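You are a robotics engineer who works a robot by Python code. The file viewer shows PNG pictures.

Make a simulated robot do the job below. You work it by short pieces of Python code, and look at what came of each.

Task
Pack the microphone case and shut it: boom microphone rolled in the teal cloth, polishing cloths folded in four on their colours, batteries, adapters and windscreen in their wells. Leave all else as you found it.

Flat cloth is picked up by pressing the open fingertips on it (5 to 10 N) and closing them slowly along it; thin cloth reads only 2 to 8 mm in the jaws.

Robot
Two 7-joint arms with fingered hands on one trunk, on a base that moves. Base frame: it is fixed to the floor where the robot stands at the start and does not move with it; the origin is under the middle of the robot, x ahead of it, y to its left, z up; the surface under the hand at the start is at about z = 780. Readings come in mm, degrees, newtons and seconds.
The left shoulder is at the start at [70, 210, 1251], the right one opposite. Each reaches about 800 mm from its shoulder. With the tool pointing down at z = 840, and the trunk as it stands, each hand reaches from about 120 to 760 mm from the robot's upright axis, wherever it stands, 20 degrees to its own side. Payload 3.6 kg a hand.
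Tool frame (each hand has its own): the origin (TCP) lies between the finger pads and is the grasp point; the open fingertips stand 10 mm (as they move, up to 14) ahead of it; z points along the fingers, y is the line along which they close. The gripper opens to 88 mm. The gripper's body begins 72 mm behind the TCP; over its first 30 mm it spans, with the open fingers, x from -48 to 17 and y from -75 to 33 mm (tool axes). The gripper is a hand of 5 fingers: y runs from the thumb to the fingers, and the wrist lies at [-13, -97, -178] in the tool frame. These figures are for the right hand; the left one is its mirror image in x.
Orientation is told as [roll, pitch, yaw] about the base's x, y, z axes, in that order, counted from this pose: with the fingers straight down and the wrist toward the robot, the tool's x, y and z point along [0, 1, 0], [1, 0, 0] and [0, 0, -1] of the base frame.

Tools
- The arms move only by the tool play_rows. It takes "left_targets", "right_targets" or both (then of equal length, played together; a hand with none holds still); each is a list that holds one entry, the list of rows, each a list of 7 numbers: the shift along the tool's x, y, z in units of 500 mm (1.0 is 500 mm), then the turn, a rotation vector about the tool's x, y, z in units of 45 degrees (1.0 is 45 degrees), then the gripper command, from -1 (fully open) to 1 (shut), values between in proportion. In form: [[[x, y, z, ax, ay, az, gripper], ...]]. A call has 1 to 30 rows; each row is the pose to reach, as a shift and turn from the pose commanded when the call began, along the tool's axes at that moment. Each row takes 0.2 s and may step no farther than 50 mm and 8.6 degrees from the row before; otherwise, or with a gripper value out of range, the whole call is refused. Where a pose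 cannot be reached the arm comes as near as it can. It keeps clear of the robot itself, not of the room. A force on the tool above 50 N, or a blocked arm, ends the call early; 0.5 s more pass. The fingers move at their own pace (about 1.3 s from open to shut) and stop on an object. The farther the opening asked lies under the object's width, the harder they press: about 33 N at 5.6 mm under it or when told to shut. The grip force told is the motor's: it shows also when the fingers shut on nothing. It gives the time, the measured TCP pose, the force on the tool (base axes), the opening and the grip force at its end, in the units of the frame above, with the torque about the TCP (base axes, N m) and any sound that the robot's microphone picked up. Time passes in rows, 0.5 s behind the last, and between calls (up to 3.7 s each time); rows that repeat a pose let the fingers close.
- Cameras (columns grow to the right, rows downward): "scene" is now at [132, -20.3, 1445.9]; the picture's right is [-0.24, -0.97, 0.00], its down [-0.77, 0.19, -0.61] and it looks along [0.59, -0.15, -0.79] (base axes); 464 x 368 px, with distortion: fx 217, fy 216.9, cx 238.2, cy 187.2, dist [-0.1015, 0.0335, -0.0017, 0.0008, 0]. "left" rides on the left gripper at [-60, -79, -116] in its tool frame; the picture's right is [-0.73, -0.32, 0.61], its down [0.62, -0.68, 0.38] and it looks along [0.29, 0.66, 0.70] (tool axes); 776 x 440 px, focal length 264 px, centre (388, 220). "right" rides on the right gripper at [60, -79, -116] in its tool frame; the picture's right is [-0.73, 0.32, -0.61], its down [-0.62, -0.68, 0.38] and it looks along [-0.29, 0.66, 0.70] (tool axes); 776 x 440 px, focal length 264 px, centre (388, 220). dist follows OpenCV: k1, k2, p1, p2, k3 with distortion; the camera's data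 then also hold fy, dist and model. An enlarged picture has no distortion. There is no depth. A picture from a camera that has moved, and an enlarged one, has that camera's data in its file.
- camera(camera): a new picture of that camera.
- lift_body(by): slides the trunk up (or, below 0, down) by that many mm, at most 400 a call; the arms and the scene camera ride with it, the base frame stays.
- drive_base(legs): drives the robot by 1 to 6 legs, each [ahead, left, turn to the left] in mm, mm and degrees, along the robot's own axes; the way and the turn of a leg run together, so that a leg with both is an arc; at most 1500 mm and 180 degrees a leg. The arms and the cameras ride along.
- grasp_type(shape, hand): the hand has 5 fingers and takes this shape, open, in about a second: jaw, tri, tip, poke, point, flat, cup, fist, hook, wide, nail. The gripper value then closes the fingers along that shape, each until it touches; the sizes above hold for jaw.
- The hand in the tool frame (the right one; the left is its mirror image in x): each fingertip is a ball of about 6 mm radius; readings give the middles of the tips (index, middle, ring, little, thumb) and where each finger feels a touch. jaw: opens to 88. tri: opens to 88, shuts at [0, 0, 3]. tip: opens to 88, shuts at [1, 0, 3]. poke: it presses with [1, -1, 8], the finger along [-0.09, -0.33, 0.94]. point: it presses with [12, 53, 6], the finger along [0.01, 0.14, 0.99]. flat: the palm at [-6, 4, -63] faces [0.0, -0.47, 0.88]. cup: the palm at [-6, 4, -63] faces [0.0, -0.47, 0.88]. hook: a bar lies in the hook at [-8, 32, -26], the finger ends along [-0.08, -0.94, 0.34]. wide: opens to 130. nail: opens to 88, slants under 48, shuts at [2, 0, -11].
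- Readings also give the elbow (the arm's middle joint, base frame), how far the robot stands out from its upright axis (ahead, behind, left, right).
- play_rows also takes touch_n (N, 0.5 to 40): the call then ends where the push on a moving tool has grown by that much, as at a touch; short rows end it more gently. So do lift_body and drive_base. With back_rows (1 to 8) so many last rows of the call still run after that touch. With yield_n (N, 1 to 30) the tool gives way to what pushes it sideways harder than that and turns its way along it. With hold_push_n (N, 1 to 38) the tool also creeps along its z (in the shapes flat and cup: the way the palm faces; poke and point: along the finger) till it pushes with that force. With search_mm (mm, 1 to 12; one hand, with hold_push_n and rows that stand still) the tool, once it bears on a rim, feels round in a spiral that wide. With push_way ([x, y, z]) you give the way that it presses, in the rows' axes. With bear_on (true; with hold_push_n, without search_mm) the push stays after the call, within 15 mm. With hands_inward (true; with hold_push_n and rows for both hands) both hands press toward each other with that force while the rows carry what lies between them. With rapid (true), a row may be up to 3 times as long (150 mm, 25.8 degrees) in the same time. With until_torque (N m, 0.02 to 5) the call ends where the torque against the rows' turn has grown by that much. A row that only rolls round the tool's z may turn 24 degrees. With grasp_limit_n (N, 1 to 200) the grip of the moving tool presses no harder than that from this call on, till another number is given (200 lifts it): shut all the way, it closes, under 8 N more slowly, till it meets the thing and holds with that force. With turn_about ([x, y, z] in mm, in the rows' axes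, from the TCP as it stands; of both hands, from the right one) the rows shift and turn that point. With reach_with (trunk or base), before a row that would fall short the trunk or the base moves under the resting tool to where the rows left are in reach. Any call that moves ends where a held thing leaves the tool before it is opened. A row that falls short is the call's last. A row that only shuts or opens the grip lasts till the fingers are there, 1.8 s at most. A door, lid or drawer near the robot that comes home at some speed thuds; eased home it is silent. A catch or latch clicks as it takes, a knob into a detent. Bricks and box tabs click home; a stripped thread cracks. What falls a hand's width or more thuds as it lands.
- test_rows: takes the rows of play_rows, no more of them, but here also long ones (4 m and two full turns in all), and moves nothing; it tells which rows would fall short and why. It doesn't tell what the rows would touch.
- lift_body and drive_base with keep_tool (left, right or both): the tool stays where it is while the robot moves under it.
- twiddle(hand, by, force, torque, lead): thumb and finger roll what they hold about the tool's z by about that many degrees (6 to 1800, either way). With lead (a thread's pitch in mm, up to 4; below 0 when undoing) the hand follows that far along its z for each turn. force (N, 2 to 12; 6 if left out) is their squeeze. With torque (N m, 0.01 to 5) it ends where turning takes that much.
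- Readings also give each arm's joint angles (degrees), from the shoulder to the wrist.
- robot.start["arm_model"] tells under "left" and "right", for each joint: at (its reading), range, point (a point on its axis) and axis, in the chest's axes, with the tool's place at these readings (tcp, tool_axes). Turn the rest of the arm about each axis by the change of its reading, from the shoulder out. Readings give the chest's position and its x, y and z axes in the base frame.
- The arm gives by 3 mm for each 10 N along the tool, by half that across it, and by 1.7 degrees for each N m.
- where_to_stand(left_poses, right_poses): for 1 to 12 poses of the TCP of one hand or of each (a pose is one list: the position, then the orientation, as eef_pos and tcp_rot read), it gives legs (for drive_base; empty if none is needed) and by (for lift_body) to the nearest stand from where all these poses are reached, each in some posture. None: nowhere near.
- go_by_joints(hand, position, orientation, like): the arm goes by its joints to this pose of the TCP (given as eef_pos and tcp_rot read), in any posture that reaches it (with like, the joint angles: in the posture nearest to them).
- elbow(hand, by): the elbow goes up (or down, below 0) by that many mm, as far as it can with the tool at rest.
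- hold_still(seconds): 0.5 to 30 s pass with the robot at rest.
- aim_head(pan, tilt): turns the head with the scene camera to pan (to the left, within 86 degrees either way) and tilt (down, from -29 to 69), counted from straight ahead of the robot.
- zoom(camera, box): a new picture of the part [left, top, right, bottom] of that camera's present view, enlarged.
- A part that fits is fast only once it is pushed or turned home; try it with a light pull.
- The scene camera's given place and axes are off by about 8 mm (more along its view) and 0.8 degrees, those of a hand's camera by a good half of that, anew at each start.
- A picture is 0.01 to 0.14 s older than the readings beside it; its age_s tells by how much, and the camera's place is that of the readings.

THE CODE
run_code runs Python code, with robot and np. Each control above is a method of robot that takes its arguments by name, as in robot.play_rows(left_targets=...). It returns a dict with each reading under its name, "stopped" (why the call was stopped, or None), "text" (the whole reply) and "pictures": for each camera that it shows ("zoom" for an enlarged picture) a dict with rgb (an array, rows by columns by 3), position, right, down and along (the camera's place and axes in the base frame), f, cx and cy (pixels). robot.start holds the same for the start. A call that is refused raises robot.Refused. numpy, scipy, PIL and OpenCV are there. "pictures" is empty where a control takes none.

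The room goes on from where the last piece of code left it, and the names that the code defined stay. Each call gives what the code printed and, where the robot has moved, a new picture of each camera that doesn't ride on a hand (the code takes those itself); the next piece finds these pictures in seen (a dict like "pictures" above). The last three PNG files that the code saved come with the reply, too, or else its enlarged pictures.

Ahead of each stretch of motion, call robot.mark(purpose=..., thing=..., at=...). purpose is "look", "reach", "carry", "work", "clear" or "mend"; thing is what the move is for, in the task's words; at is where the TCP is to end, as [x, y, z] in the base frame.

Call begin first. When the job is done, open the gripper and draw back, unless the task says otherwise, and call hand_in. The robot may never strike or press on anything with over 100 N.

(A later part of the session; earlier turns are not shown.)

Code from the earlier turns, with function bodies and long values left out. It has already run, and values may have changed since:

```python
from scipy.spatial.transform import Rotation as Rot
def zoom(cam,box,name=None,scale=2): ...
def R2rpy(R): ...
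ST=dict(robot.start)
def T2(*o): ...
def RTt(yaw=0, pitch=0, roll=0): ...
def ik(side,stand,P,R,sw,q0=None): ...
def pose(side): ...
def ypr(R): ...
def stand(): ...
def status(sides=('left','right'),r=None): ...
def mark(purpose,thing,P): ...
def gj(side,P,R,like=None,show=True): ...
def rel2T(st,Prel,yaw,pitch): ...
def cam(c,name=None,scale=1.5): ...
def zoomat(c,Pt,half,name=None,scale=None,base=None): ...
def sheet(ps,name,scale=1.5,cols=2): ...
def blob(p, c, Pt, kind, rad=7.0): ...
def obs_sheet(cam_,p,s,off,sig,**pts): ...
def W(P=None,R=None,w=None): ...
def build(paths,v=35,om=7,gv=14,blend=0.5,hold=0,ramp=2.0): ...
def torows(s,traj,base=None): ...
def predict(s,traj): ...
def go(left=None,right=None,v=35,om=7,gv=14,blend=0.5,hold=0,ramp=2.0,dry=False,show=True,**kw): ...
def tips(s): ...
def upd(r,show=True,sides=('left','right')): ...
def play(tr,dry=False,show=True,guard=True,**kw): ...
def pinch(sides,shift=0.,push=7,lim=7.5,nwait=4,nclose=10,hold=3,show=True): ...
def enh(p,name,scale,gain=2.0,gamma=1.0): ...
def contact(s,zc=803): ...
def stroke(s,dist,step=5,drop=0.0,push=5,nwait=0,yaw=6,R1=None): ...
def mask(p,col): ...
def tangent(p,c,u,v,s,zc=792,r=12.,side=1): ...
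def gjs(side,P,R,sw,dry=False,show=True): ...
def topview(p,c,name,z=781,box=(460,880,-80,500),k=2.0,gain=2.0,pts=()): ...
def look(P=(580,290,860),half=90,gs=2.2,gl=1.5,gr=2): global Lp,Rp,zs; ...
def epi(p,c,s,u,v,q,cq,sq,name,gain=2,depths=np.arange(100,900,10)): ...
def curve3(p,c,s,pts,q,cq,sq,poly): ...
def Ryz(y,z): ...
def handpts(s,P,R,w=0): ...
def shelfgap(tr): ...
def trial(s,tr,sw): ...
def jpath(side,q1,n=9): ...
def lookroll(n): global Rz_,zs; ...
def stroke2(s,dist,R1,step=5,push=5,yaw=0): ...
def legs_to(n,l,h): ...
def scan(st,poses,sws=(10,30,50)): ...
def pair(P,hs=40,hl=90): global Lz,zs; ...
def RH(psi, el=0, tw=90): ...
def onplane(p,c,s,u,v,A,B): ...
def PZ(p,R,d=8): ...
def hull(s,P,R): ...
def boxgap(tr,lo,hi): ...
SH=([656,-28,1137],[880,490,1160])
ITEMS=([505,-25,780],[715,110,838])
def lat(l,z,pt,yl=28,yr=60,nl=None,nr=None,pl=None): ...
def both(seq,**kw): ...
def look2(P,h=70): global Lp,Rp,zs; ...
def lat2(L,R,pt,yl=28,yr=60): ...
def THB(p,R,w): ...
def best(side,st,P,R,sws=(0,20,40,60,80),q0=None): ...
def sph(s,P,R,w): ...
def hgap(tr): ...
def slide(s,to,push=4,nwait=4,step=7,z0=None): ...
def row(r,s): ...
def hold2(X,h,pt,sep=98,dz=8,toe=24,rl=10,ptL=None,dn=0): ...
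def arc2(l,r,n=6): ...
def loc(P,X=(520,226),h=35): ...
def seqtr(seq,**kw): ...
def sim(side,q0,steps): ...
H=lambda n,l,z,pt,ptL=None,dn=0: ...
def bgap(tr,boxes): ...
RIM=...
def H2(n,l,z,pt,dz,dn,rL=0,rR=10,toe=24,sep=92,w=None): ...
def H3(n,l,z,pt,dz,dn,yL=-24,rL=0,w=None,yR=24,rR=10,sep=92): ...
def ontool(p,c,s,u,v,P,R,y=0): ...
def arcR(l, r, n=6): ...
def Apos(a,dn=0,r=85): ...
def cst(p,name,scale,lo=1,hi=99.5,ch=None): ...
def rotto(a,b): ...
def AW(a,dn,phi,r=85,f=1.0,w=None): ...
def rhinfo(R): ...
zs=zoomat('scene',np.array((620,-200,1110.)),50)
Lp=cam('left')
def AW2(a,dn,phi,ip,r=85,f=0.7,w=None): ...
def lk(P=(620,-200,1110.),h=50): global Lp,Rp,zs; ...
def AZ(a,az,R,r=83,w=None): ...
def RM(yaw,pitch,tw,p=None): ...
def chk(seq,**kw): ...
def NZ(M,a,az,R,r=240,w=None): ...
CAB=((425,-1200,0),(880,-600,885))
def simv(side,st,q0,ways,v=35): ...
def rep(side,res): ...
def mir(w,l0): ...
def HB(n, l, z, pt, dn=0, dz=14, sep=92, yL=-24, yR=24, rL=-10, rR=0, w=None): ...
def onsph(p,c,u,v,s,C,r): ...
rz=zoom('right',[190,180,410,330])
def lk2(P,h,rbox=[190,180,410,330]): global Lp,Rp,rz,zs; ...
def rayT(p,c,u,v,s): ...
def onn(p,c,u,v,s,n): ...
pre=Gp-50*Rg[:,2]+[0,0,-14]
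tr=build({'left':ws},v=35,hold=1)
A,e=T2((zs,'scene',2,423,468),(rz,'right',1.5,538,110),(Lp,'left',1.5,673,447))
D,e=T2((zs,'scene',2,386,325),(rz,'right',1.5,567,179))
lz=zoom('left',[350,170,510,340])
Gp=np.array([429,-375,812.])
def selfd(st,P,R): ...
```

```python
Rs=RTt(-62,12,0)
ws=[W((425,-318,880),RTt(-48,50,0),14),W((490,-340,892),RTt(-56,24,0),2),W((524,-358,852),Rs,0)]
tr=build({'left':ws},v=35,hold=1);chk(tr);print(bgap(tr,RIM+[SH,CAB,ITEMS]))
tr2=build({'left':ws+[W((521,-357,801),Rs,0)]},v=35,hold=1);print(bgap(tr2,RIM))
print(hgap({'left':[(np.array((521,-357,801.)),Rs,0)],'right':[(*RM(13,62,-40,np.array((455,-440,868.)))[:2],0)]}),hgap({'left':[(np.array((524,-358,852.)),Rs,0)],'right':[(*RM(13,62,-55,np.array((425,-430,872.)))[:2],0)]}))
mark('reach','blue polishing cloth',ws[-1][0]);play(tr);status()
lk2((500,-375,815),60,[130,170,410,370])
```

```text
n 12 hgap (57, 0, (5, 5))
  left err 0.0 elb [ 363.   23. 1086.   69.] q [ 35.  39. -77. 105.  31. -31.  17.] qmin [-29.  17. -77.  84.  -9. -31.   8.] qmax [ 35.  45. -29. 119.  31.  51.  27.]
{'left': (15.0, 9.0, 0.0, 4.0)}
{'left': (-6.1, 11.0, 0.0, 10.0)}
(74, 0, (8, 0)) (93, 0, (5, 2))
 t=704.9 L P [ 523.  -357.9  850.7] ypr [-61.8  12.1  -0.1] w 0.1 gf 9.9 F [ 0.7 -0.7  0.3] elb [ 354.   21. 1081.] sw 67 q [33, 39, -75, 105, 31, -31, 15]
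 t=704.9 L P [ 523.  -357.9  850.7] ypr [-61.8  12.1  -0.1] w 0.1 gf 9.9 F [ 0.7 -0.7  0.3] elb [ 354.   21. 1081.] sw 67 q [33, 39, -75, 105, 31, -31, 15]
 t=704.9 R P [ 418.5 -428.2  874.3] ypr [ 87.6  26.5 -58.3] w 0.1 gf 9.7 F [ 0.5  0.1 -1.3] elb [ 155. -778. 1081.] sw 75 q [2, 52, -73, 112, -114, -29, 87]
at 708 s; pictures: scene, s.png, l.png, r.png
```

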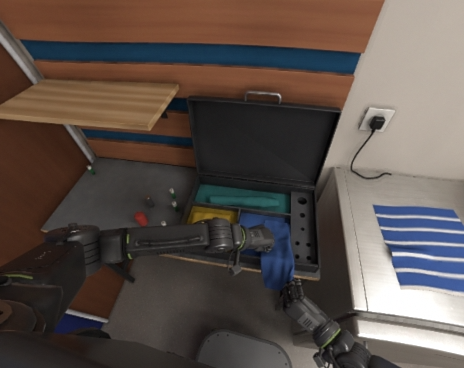

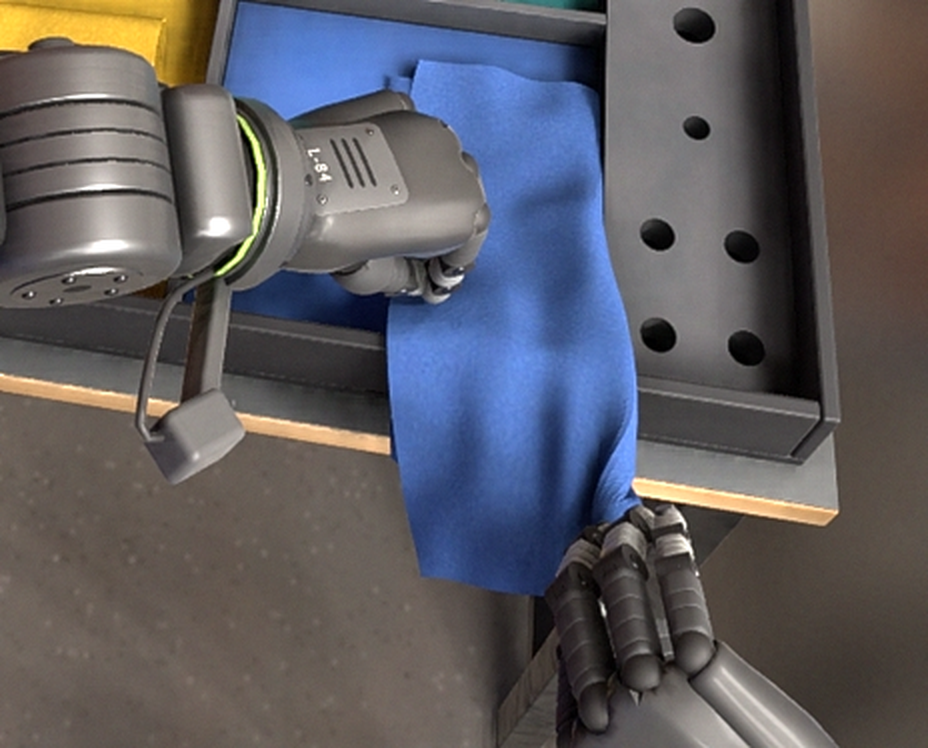

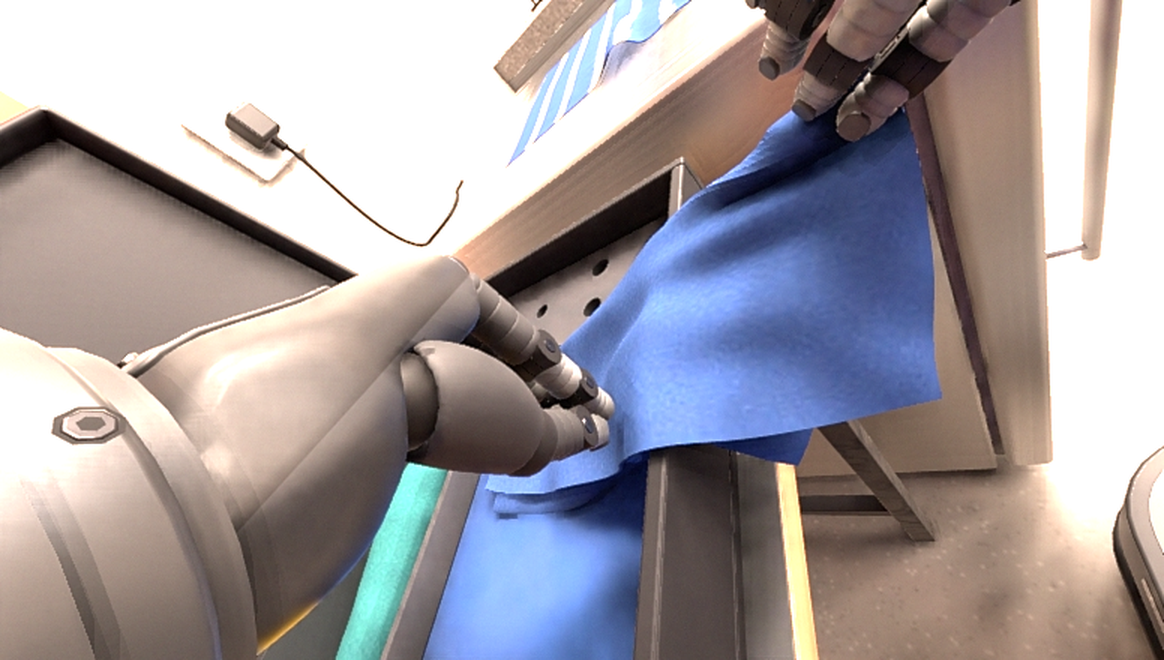

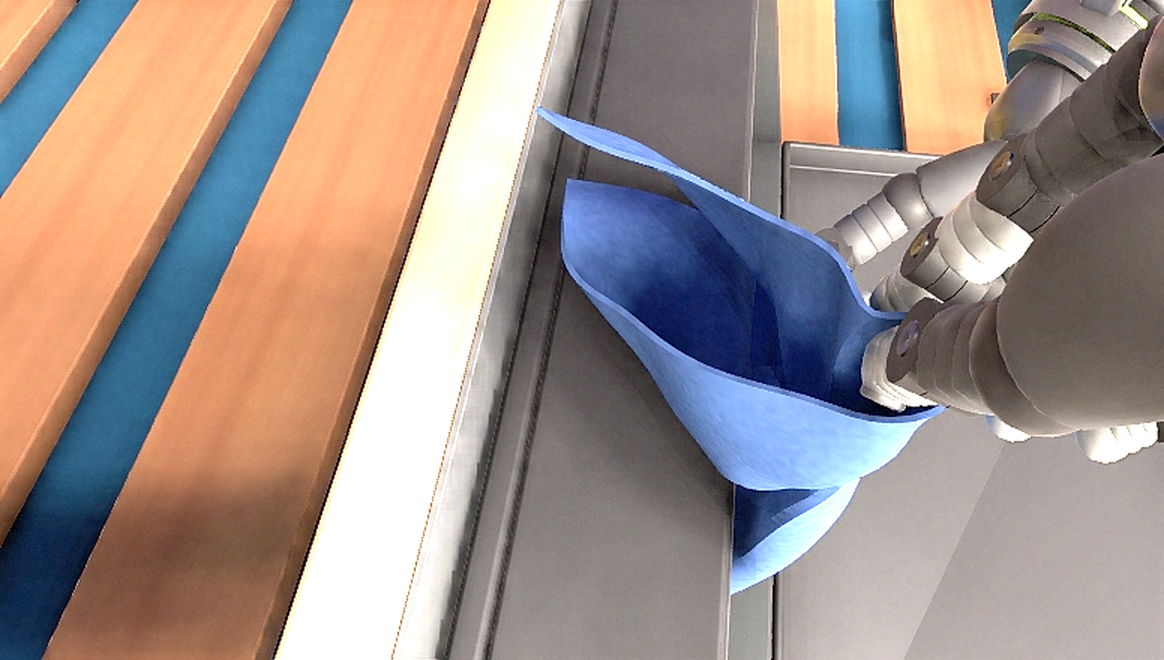

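```python
Rs=RTt(-84,14,0)
seq=[(W((524,-359,836),RTt(-76,13,0),0),RM(13,62,-55,np.array((430,-431,871.)))),(W((524,-360,804),Rs,0),RM(13,62,-45,np.array((448,-436,868.))))]
tr=chk(seq,v=11,hold=1);print(bgap(tr,RIM+[SH,CAB,ITEMS]))
mark('work','blue polishing cloth',(524,-360,804));play(tr,touch_n=5);status()
lk2((490,-375,815),55,[170,170,410,340])
```

```text
n 8 hgap (75, 6, (5, 0))
  left err 12.1 elb [ 413.   -4. 1114.   90.] q [ 50.  34. -98.  86. 106. -15. -59.] qmin [  34.   34. -107.   86.   34.  -29.  -59.] qmax [ 57.  39. -77. 104. 106.  -8.  13.]
  right err 0.0 elb [ 169. -767. 1067.   75.] q [   5.   49.  -74.  106. -115.  -39.  103.] qmin [   2.   49.  -74.  106. -115.  -39.   88.] qmax [   5.   52.  -73.  112. -113.  -29.  103.]
{'left': (6.5, 4.0, 0.0, 10.0), 'right': (41.6, 6.0, 0.0, 4.0)}
STOPPED: stopped in row 6 (left hand): the force on the tool changed by as much as was asked; the commanded pose now lies on the row's line, as far along as the tool got
 t=710.3 L P [ 517.8 -370.2  822.1] ypr [-80.4  14.6  -1.1] w 0.1 gf 10.1 F [ 3.  -1.2  0.8] elb [ 450.  -18. 1164.] sw 107 q [66, 31, -120, 92, 68, 1, -5]
 t=710.3 R P [ 433.  -433.6  873.5] ypr [ 81.3  35.  -55.2] w 0.1 gf 9.4 F [-0.2  0.   0.1] elb [ 164. -771. 1071.] sw 75 q [4, 50, -74, 108, -115, -36, 98]
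 t=710.3 L P [ 517.8 -370.2  822.1] ypr [-80.4  14.6  -1.1] w 0.1 gf 10.1 F [ 3.  -1.2  0.8] elb [ 450.  -18. 1164.] sw 107 q [66, 31, -120, 92, 68, 1, -5]
 t=710.3 R P [ 433.  -433.6  873.5] ypr [ 81.3  35.  -55.2] w 0.1 gf 9.4 F [-0.2  0.   0.1] elb [ 164. -771. 1071.] sw 75 q [4, 50, -74, 108, -115, -36, 98]
at 711 s; pictures: scene, s.png, l.png, r.png
```

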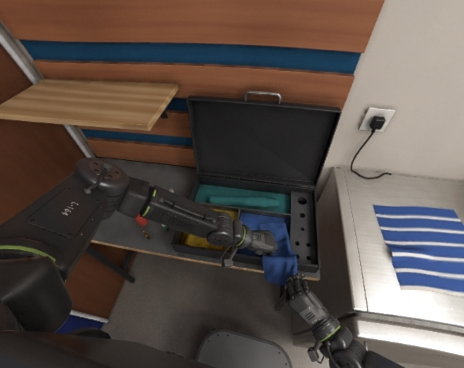

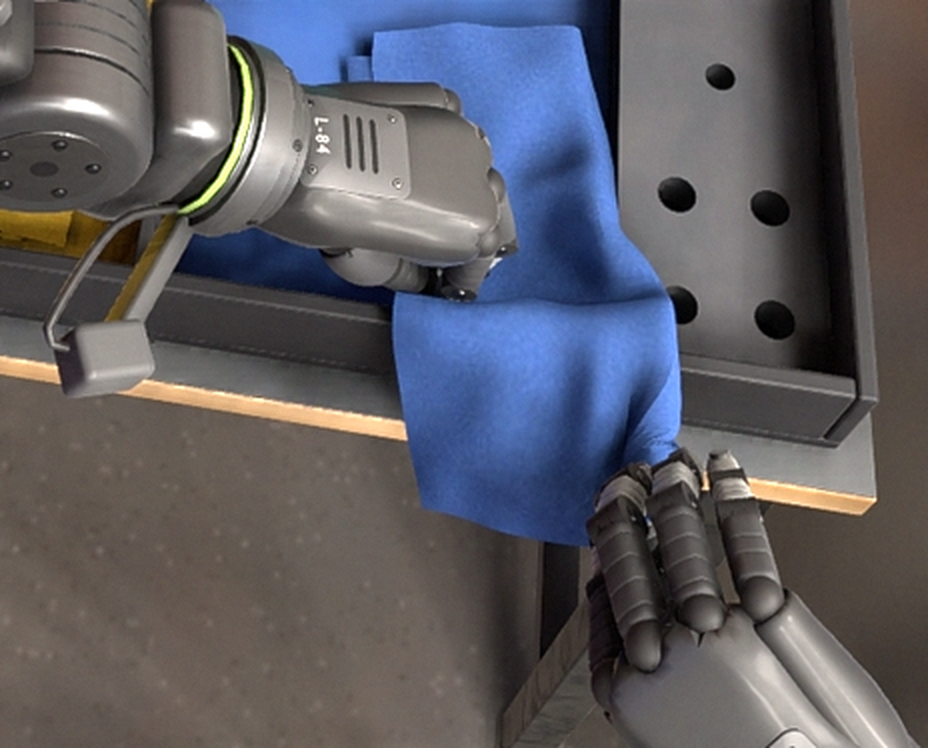

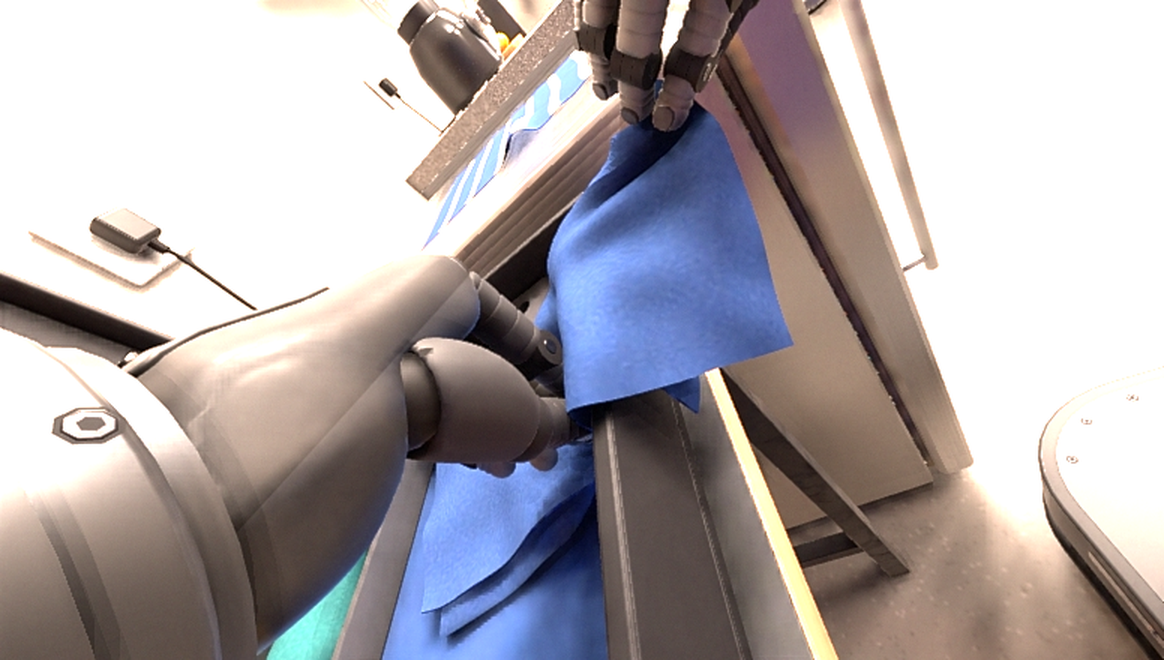

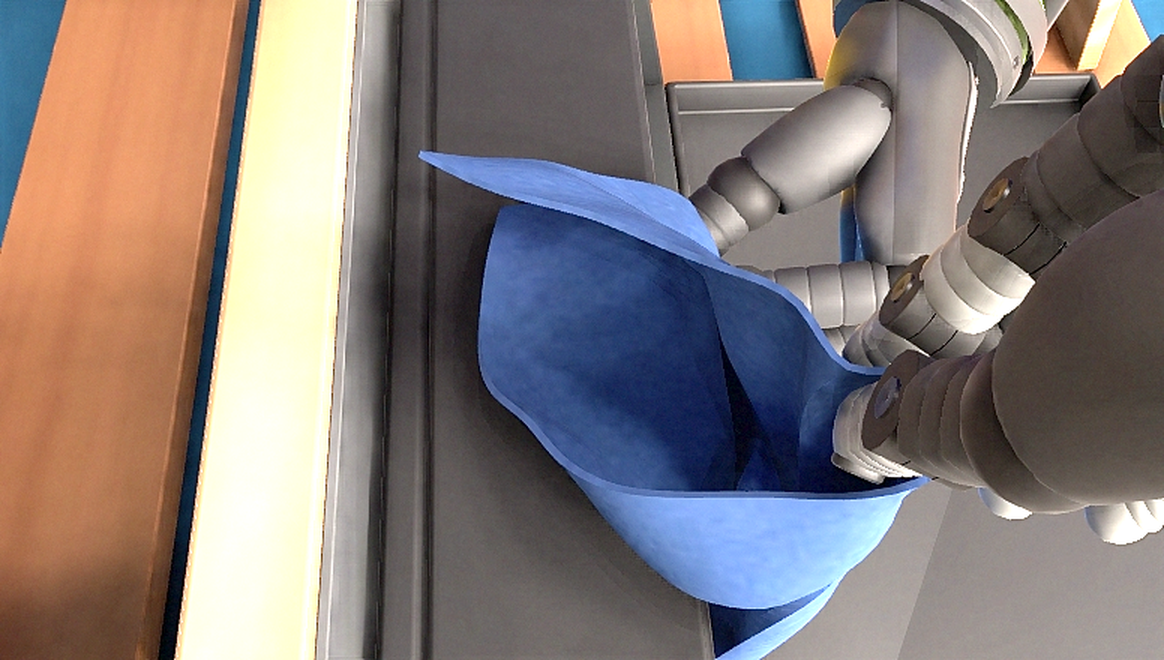

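```python
A,e=T2((zs,'scene',2,423,508),(rz,'right',1.5,419,153),(Lp,'left',1.5,793,345));print('A',A,e)
D,e=T2((Lp,'left',1.5,698,412),(rz,'right',1.5,499,208));print('D',D,e)
B,e=T2((zs,'scene',2,373,32),(Lp,'left',1.5,421,612));print('B',B,e)
print('A side',curve3(Lp,'left',1.5,[(750,358),(700,376),(660,390),(610,402),(568,413)],zs,'scene',2,[(423,508),(410,450),(402,400),(395,350),(393,310),(396,291)]).round())
for yaw,pt in[(-70,14),(-76,20),(-66,8)]:
    R=RTt(yaw,pt,0);tr=build({'left':[W((527,-362,818),R,0),W((528,-361,802),R,0)]},v=8);chk(tr);print(bgap(tr,RIM))
```

```text
A [ 444.2 -369.9  796.5] [3.7, 1.1, 2.9]
D [ 483.1 -358.1  802.2] [0.5, 0.5]
B [ 629.3 -329.4  802.3] [1.8, 1.8]
A side [[ 459. -361.  812.    0.]
 [ 473. -356.  821.    0.]
 [ 483. -353.  828.    0.]
 [ 496. -350.  836.    0.]
 [ 504. -349.  842.    6.]]
n 6 hgap (74, 0, (5, 1))
  left err 0.0 elb [ 382.    6. 1088.   79.] q [ 40.  36. -88.  91.  49. -15.  -3.] qmin [  40.   33. -115.   91.   47.  -18.   -8.] qmax [ 62.  37. -86.  94.  67.  -3.  -1.]
{'left': (3.1, 0.0, 0.0, 10.0)}
n 6 hgap (74, 0, (5, 1))
  left err 0.0 elb [ 433.  -10. 1137.  105.] q [  58.   33. -116.   87.   66.    8.   -7.] qmin [  57.   32. -120.   87.   66.    2.   -9.] qmax [  65.   35. -112.   91.   68.    8.   -5.]
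{'left': (2.1, 5.0, 0.0, 11.0)}
n 7 hgap (73, 0, (5, 1))
  left err 0.0 elb [ 377.   -1. 1079.   73.] q [ 38.  34. -83.  93.  39. -26.   7.] qmin [  38.   33. -114.   92.   39.  -28.   -7.] qmax [ 62.  36. -82.  96.  67.  -3.   8.]
{'left': (3.1, 0.0, 0.0, 10.0)}
at 711 s; pictures: none, as the robot has not moved
```

```python
seq=[(W((524,-366,838),RTt(-72,14,0),0),RM(13,62,-45,np.array((440,-436,870.)))),(W((520,-350,880),RTt(-62,16,0),4),RM(13,62,-32,np.array((450,-450,864.)))),(W((490,-330,895),RTt(-55,24,0),14),RM(14,62,-18,np.array((460,-464,858.))))]
tr=chk(seq,v=14,hold=2);print(bgap(tr,RIM+[SH,CAB,ITEMS]))
mark('work','blue polishing cloth',seq[-1][1][0]);play(tr);status()
lk2((490,-385,815),55,[170,170,410,340])
```

```text
n 12 hgap (72, 0, (5, 1))
  left err 0.0 elb [ 274.   64. 1068.   60.] q [ 11.  46. -58. 120.  12. -26.  24.] qmin [  11.   34. -113.   93.   12.  -30.   -7.] qmax [ 61.  46. -58. 120.  66.  -4.  24.]
  right err 0.0 elb [ 165. -750. 1053.   74.] q [   3.   44.  -74.   97. -114.  -56.  126.] qmin [   3.   44.  -75.   97. -116.  -56.   99.] qmax [   4.   50.  -74.  108. -114.  -37.  126.]
{'left': (5.4, 0.0, 0.0, 10.0), 'right': (26.6, 9.0, 0.0, 4.0)}
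  extra {'left_mean force': [0.15, 0.57, 0.45], 'right_mean force': [0.14, 0.49, -0.19]}
 t=713.0 L P [ 488.3 -330.2  895. ] ypr [-55.   24.2   0.2] w 14.2 gf 0.0 F [-0.2 -0.4  0. ] elb [ 273.   65. 1072.] sw 61 q [12, 47, -58, 120, 10, -25, 26]
 t=713.0 R P [ 457.5 -465.7  857.7] ypr [ 47.2  57.3 -29. ] w 0.1 gf 9.9 F [ 0.2 -0.  -0.2] elb [ 161. -747. 1054.] sw 73 q [3, 44, -74, 96, -114, -56, 126]
 t=713.0 L P [ 488.3 -330.2  895. ] ypr [-55.   24.2   0.2] w 14.2 gf 0.0 F [-0.2 -0.4  0. ] elb [ 273.   65. 1072.] sw 61 q [12, 47, -58, 120, 10, -25, 26]
 t=713.0 R P [ 457.5 -465.7  857.7] ypr [ 47.2  57.3 -29. ] w 0.1 gf 9.9 F [ 0.2 -0.  -0.2] elb [ 161. -747. 1054.] sw 73 q [3, 44, -74, 96, -114, -56, 126]
at 713 s; pictures: scene, s.png, l.png, r.png
```

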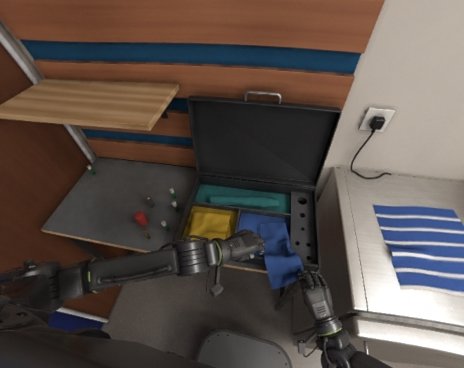

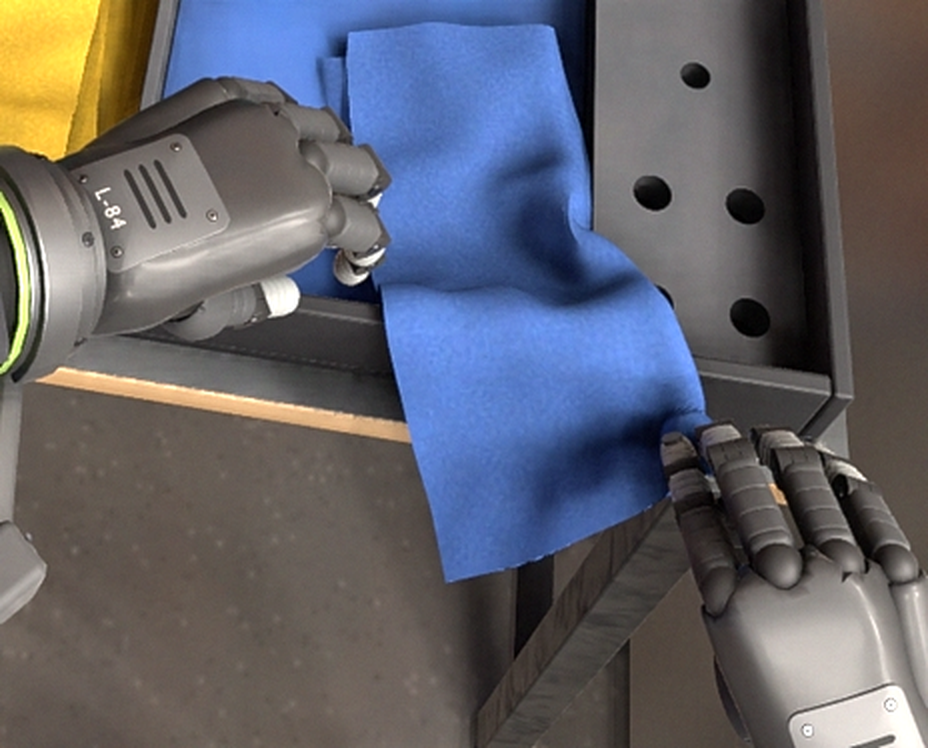

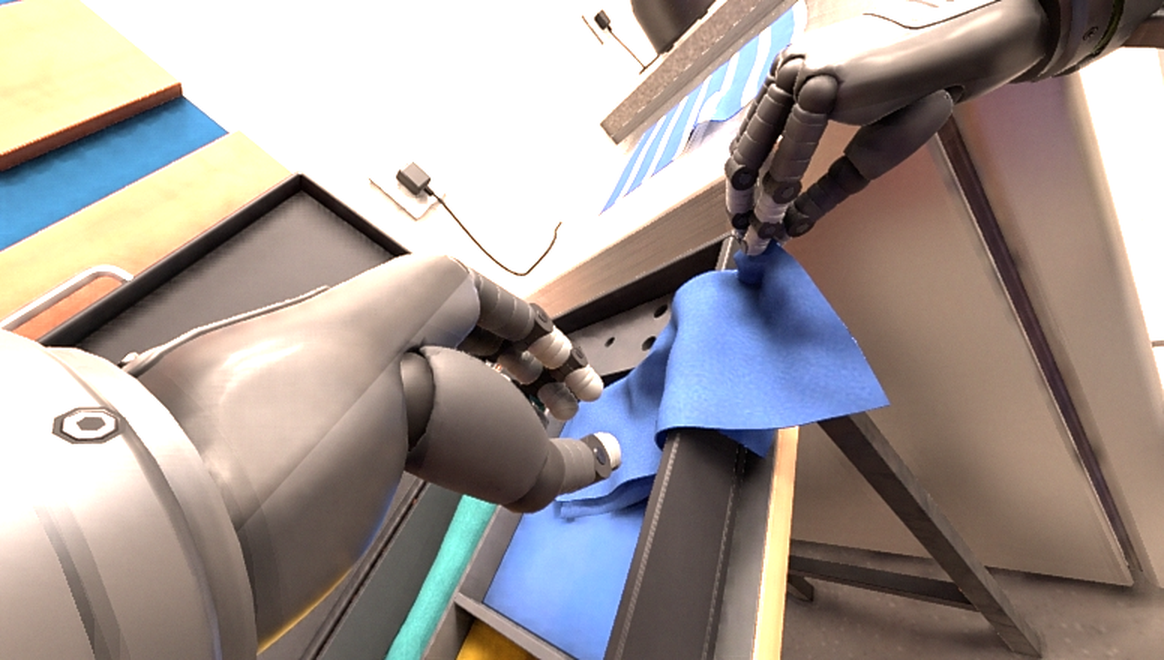

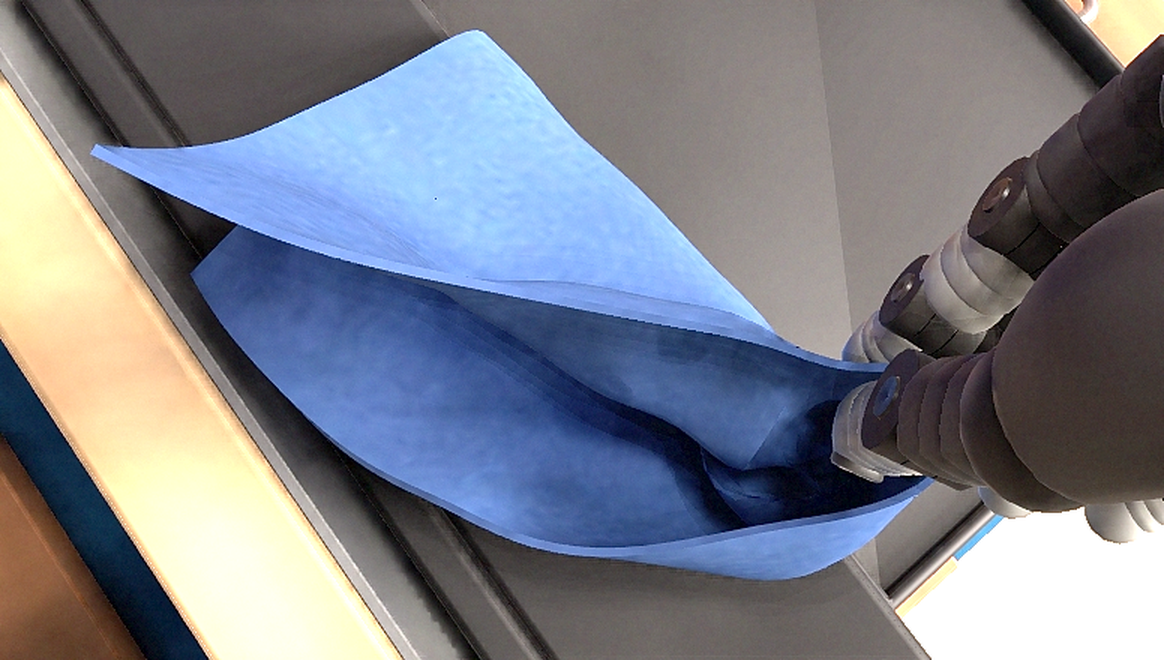

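```python
PR,RR=pose('right');Mp=PR+4*RR[:,2];print(Mp)
A,e=T2((zs,'scene',2,445,582),(rz,'right',1.5,93,150),(Lp,'left',1.5,890,405));print('A',A,e,np.linalg.norm(A-Mp))
D,e=T2((Lp,'left',1.5,765,458),(rz,'right',1.5,192,272));print('D',D,e,np.linalg.norm(D-Mp))
print('A side',curve3(Lp,'left',1.5,[(850,413),(800,424),(750,429),(700,427),(662,429)],zs,'scene',2,[(445,582),(430,515),(412,445),(398,380),(386,330),(382,288)]).round())
print('A top',curve3(zs,'scene',2,[(490,573),(540,560),(600,530),(660,502)],rz,'right',1.5,[(93,150),(240,225),(400,270),(560,305),(740,335),(860,367)]).round())
print('D side',onn(Lp,'left',720,430,1.5,486))
```

```text
[ 460.9 -464.9  855.8]
A [ 421.2 -386.9  795.9] [3.7, 0.2, 3.6] 106.00276780358313
D [ 486.8 -370.9  778.9] [0.7, 0.7] 124.14488709263398
A side [[ 438. -380.  802.    0.]
 [ 456. -373.  808.    0.]
 [ 474. -365.  817.    0.]
 [ 488. -358.  833.    0.]
 [ 503. -353.  841.    1.]]
A top [[ 421. -402.  803.    0.]
 [ 425. -418.  814.    0.]
 [ 434. -435.  831.    0.]
 [ 442. -453.  846.    0.]]
D side [ 486.  -362.7  821.5]
at 713 s; pictures: none, as the robot has not moved
```

```python
Rg=RTt(-36,76,0);Gp=np.array([433,-395,813.])
ws=[W((425,-330,880),RTt(-46,52,0),30),W(Gp-42*Rg[:,2]+[0,0,-8],Rg,42),W(Gp,Rg,42)]
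tr=build({'left':ws},v=26,hold=1);chk(tr);print(bgap(tr,RIM+[SH,CAB,ITEMS,((471,-533,755),(880,478,780))]))
mark('reach','blue polishing cloth',Gp);play(tr);status()
lk2((450,-395,815),45,[170,170,410,340])
```

```text
n 13 hgap (46, 11, (0, 0))
  left err 0.0 elb [ 133. -164.  992.  -36.] q [-17.  -5. -20.  58. -17.  69.   2.] qmin [-31.  -5. -57.  58. -20. -24.   2.] qmax [  8.  46. -20. 120.   7.  69.  30.]
{'left': (28.2, 11.0, 0.0, 2.0)}
 t=716.7 L P [ 433.7 -395.6  812. ] ypr [-35.8  75.7  -0.1] w 40.6 gf 0.1 F [ 0.3 -0.4  0.1] elb [ 140. -151.  987.] sw -28 q [-15, -1, -26, 57, -9, 68, -2]
 t=716.7 L P [ 433.7 -395.6  812. ] ypr [-35.8  75.7  -0.1] w 40.6 gf 0.1 F [ 0.3 -0.4  0.1] elb [ 140. -151.  987.] sw -28 q [-15, -1, -26, 57, -9, 68, -2]
 t=716.7 R P [ 456.9 -465.5  858.2] ypr [ 47.2  57.3 -29.1] w 0.1 gf 10.4 F [-0.7  0.7  0.4] elb [ 161. -747. 1054.] sw 73 q [3, 44, -74, 96, -114, -56, 126]
at 717 s; pictures: scene, s.png, l.png, r.png
```

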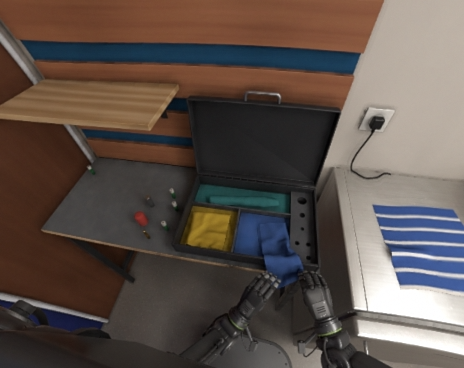

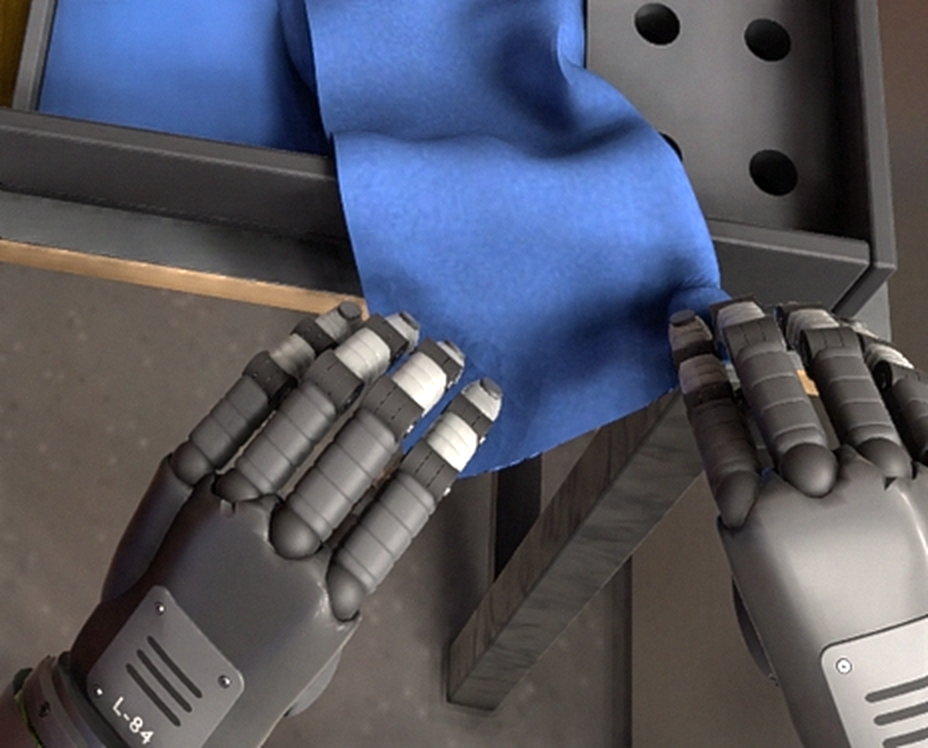

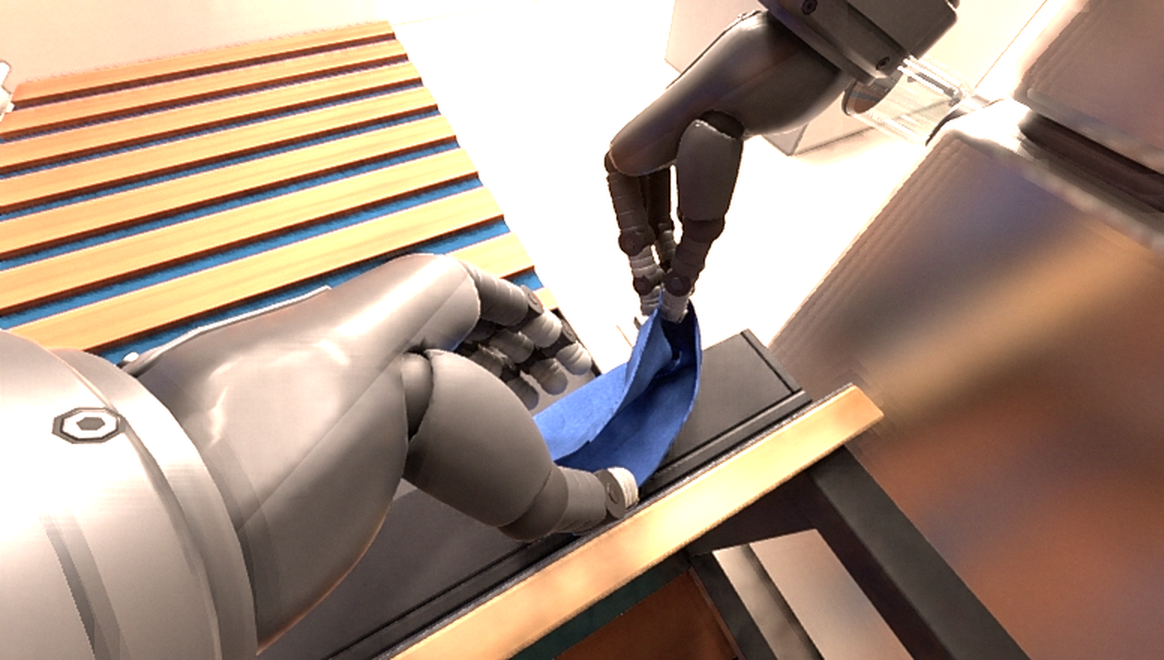

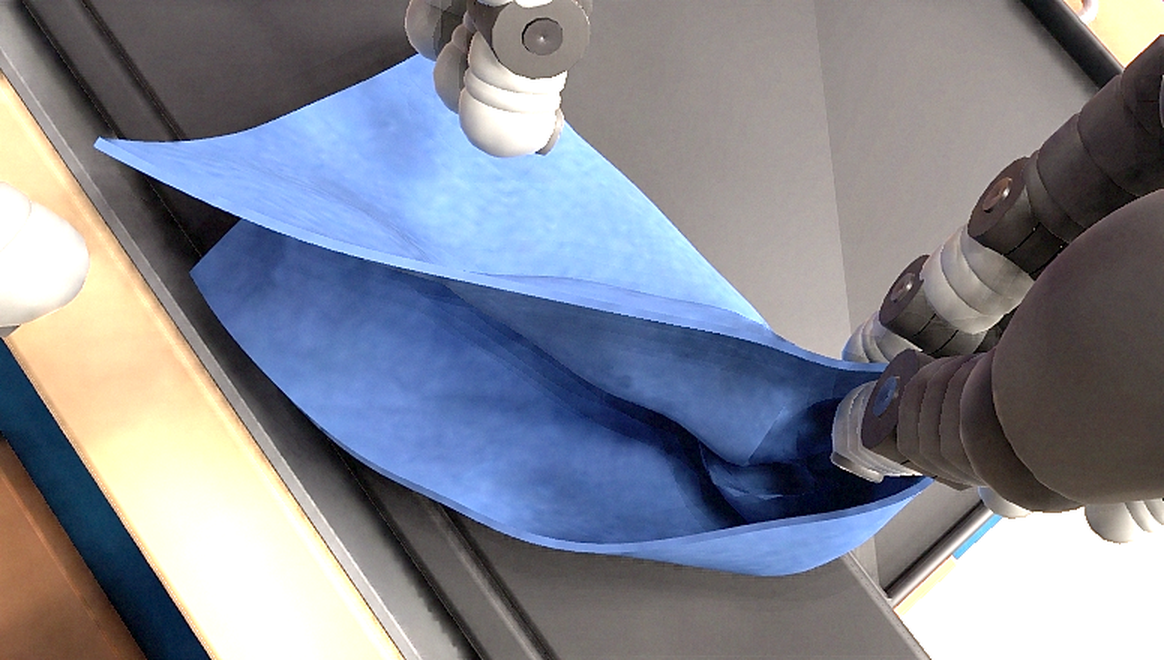

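```python
A,e=T2((rz,'right',1.5,96,144),(Lp,'left',1.5,590,441));PL,RL=pose('left');print(A,e,RL.T@(A-PL))
G2=PL+[3,-1,-2]
mark('reach','blue polishing cloth',G2);go(left=[W(G2,Rg,0)],hold=2)
lk2((450,-395,815),45,[170,170,410,340])
```

```text
[ 420.8 -386.6  796.7] [0.4, 0.4] [ -0.2 -18.8 -11.5]
  extra {'left_mean force': [0.45, -0.1, 0.14], 'right_mean force': [-0.06, 0.42, -0.17]}
 t=719.3 L P [ 436.4 -396.6  809.3] ypr [-35.8  75.7  -0.1] w 0.0 gf 10.0 F [-0.3 -0.4  0.2] elb [ 142. -151.  988.] sw -27 q [-14, -2, -26, 56, -9, 68, -2]
at 720 s; pictures: scene, s.png, l.png, r.png
```

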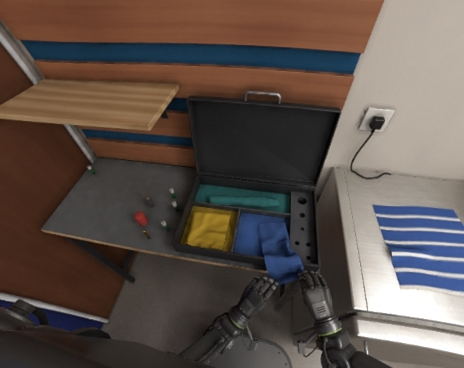

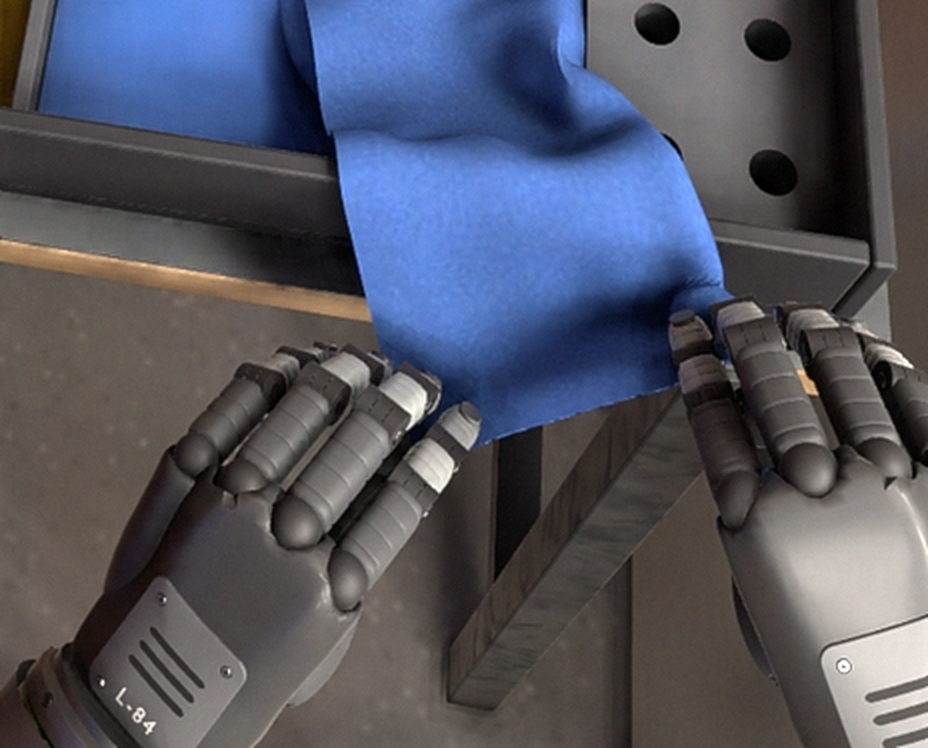

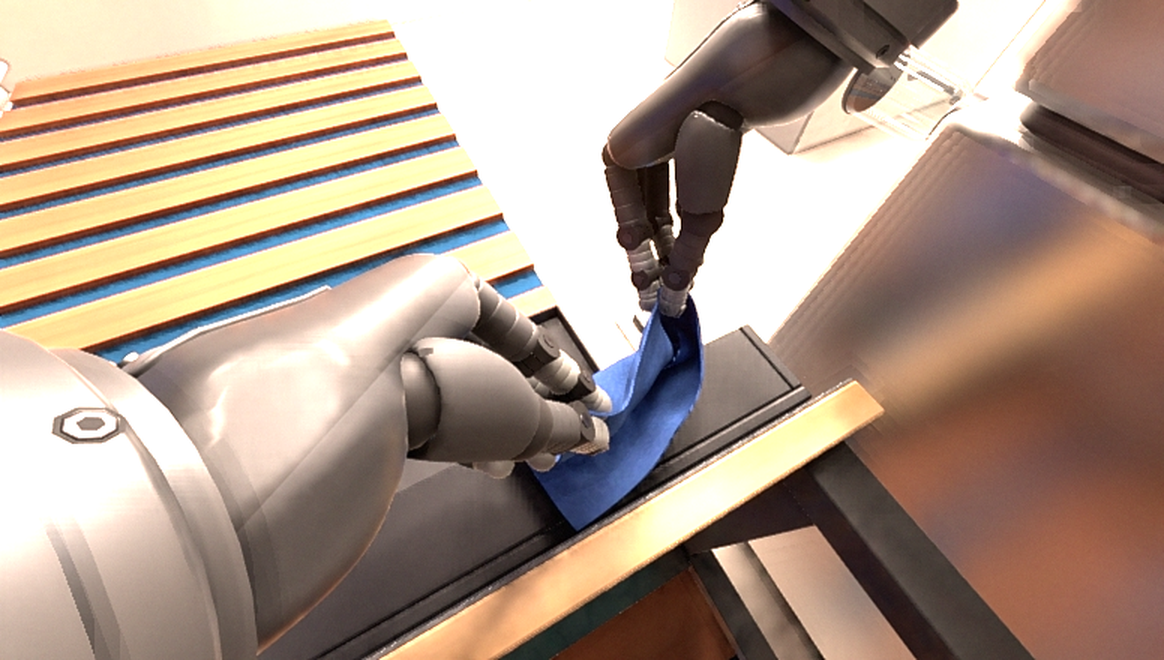

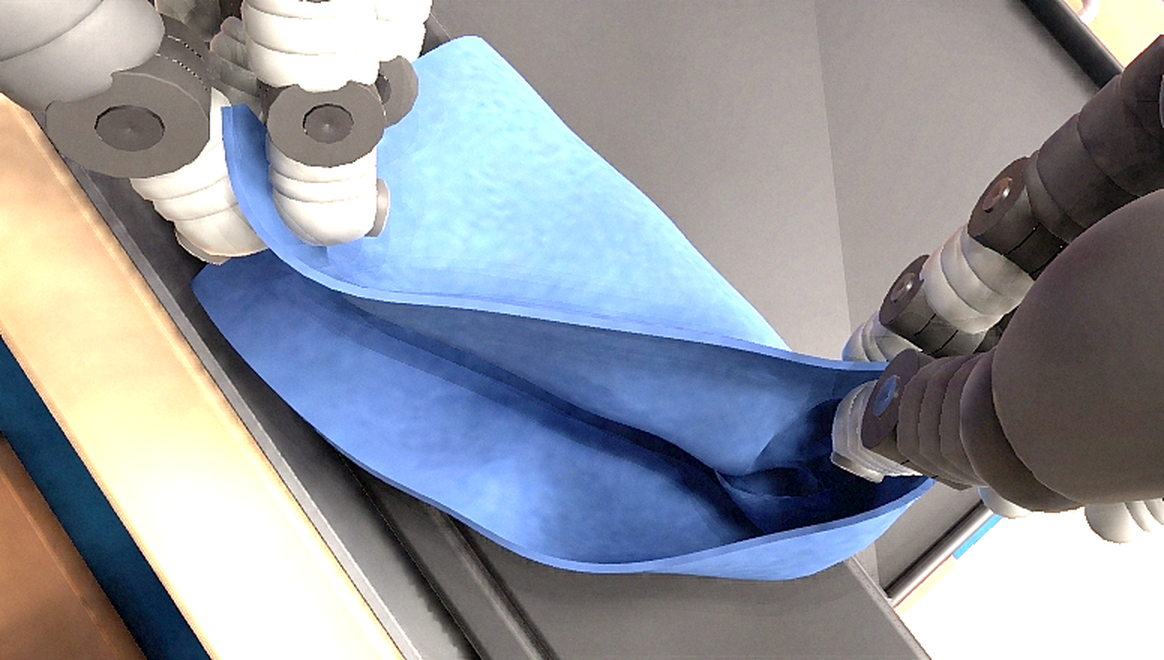

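```python
PR,RR=pose('right');PL,RL=pose('left')
seq=[(W(PL,RL),W(PR,RR,22)),(W(PL+[4,4,22],RL),W(PR-34*RR[:,2]+[-6,-6,0],RR,30)),(W((480,-370,950),RTt(-36,62,0)),W((410,-490,885),RTt(28,62,0),40)),(W((520,-340,1090),RTt(-36,50,0)),W((425,-470,885),RTt(42,64,0),40))]
tr=chk(seq,v=30,hold=1);print(bgap(tr,RIM+[SH,CAB,ITEMS]))
print(predict('right',tr['right'])[::3].round())
```

```text
n 16 hgap (59, 1, (0, 4))
  left err 0.0 elb [ 178.  -31. 1001.   19.] q [-10.  22. -27. 143.   0. -36.  14.] qmin [-27.  -2. -28.  57. -10. -36.  -2.] qmax [-10.  22. -26. 143.   0.  68.  14.]
  right err 0.0 elb [ 186. -787. 1091.  106.] q [  12.   54.  -83.   98. -130.  -57.  161.] qmin [  -0.   44.  -83.   96. -130.  -61.  124.] qmax [  12.   54.  -74.  103. -113.  -56.  161.]
{'left': (24.5, 3.0, 0.0, 2.0), 'right': (25.7, 0.0, 0.0, 4.0)}
[[ 165. -748. 1052.   73.    0.    3.   44.  -74.   96. -113.  -56.  126.]
 [ 150. -765. 1067.   81.    0.    0.   48.  -75.  102. -114.  -58.  124.]
 [ 151. -780. 1082.   98.    0.    1.   53.  -77.  103. -116.  -60.  137.]
 [ 161. -787. 1090.  106.    0.    5.   54.  -79.  102. -121.  -60.  149.]
 [ 180. -788. 1091.  106.    0.   10.   54.  -82.   99. -127.  -57.  158.]
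 [ 186. -787. 1091.  106.    0.   12.   54.  -83.   98. -130.  -57.  161.]]
at 720 s; pictures: none, as the robot has not moved
```

```python
seq=[(W(PL,RL),W(PR,RR,22)),(W(PL+[4,4,22],RL),W(PR-34*RR[:,2]+[-6,-6,0],RR,30)),(W((495,-365,950),RTt(-36,72,0)),W((412,-490,885),RTt(22,62,0)@Rot.from_euler('z',-14,degrees=True).as_matrix(),40)),(W((570,-320,1095),RTt(-36,70,0)),W((440,-480,890),RTt(28,64,0)@Rot.from_euler('z',-10,degrees=True).as_matrix(),40))]
tr=chk(seq,v=30,hold=1);print(bgap(tr,RIM+[SH,CAB,ITEMS]))
mark('work','blue polishing cloth',(570,-320,1200));play(tr)
upd(robot.lift_body(by=104));status();print(stand())
zs=zoomat('scene',np.array((560,-330,1040.)),80);enh(zs,'s.png',2,2.2)
Lp=cam('left');Rp=cam('right');enh(Rp,'r.png',1.5,2.0)
```

```text
n 17 hgap (59, 1, (0, 4))
  left err 0.0 elb [ 182.  -29. 1002.   23.] q [-10.  22. -21. 127.  -2.  -1.  19.] qmin [-23.  -2. -26.  57.  -9.  -1.  -2.] qmax [-10.  22. -21. 127.  -2.  68.  19.]
  right err 0.0 elb [ 174. -784. 1087.   99.] q [   8.   53.  -79.  101. -122.  -56.  143.] qmin [  -0.   44.  -79.   96. -122.  -58.  124.] qmax [   8.   55.  -74.  104. -113.  -56.  143.]
{'left': (22.7, 4.0, 0.0, 2.0), 'right': (25.7, 0.0, 0.0, 4.0)}
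 t=724.0 L P [ 568.1 -319.8 1097.4] ypr [-36.6  70.6   0.3] w 0.0 gf 10.2 F [-1.   0.2  0. ] elb [ 181.  -27. 1002.] sw 23 q [-10, 22, -21, 127, -1, 0, 18]
 t=724.0 R P [ 439.  -480.3  890.5] ypr [ 49.9  62.5 -19.5] w 39.4 gf 0.1 F [-1.2 -0.3 -1.2] elb [ 172. -786. 1088.] sw 99 q [8, 53, -79, 101, -122, -57, 143]
 t=726.0 L P [ 568.3 -319.  1199.6] ypr [-36.7  70.6   0.3] w 0.0 gf 9.7 F [-0.1  1.5 -1.1] elb [ 178.  -30. 1108.] sw 23 q [-10, 22, -21, 127, 1, 0, 16]
 t=726.0 R P [ 438.  -481.1  993.6] ypr [ 50.   62.5 -19.6] w 39.4 gf 0.0 F [0.1 0.1 0.6] elb [ 175. -785. 1189.] sw 99 q [8, 53, -79, 101, -122, -57, 143]
 t=726.0 L P [ 568.3 -319.  1199.6] ypr [-36.7  70.6   0.3] w 0.0 gf 9.7 F [-0.1  1.5 -1.1] elb [ 178.  -30. 1108.] sw 23 q [-10, 22, -21, 127, 1, 0, 16]
 t=726.0 R P [ 438.  -481.1  993.6] ypr [ 50.   62.5 -19.6] w 39.4 gf 0.0 F [0.1 0.1 0.6] elb [ 175. -785. 1189.] sw 99 q [8, 53, -79, 101, -122, -57, 143]
(np.float64(108.67500346723126), np.float64(-338.84491086837545), -5.0, 1394.4)
at 728 s; pictures: scene, s.png, r.png
```

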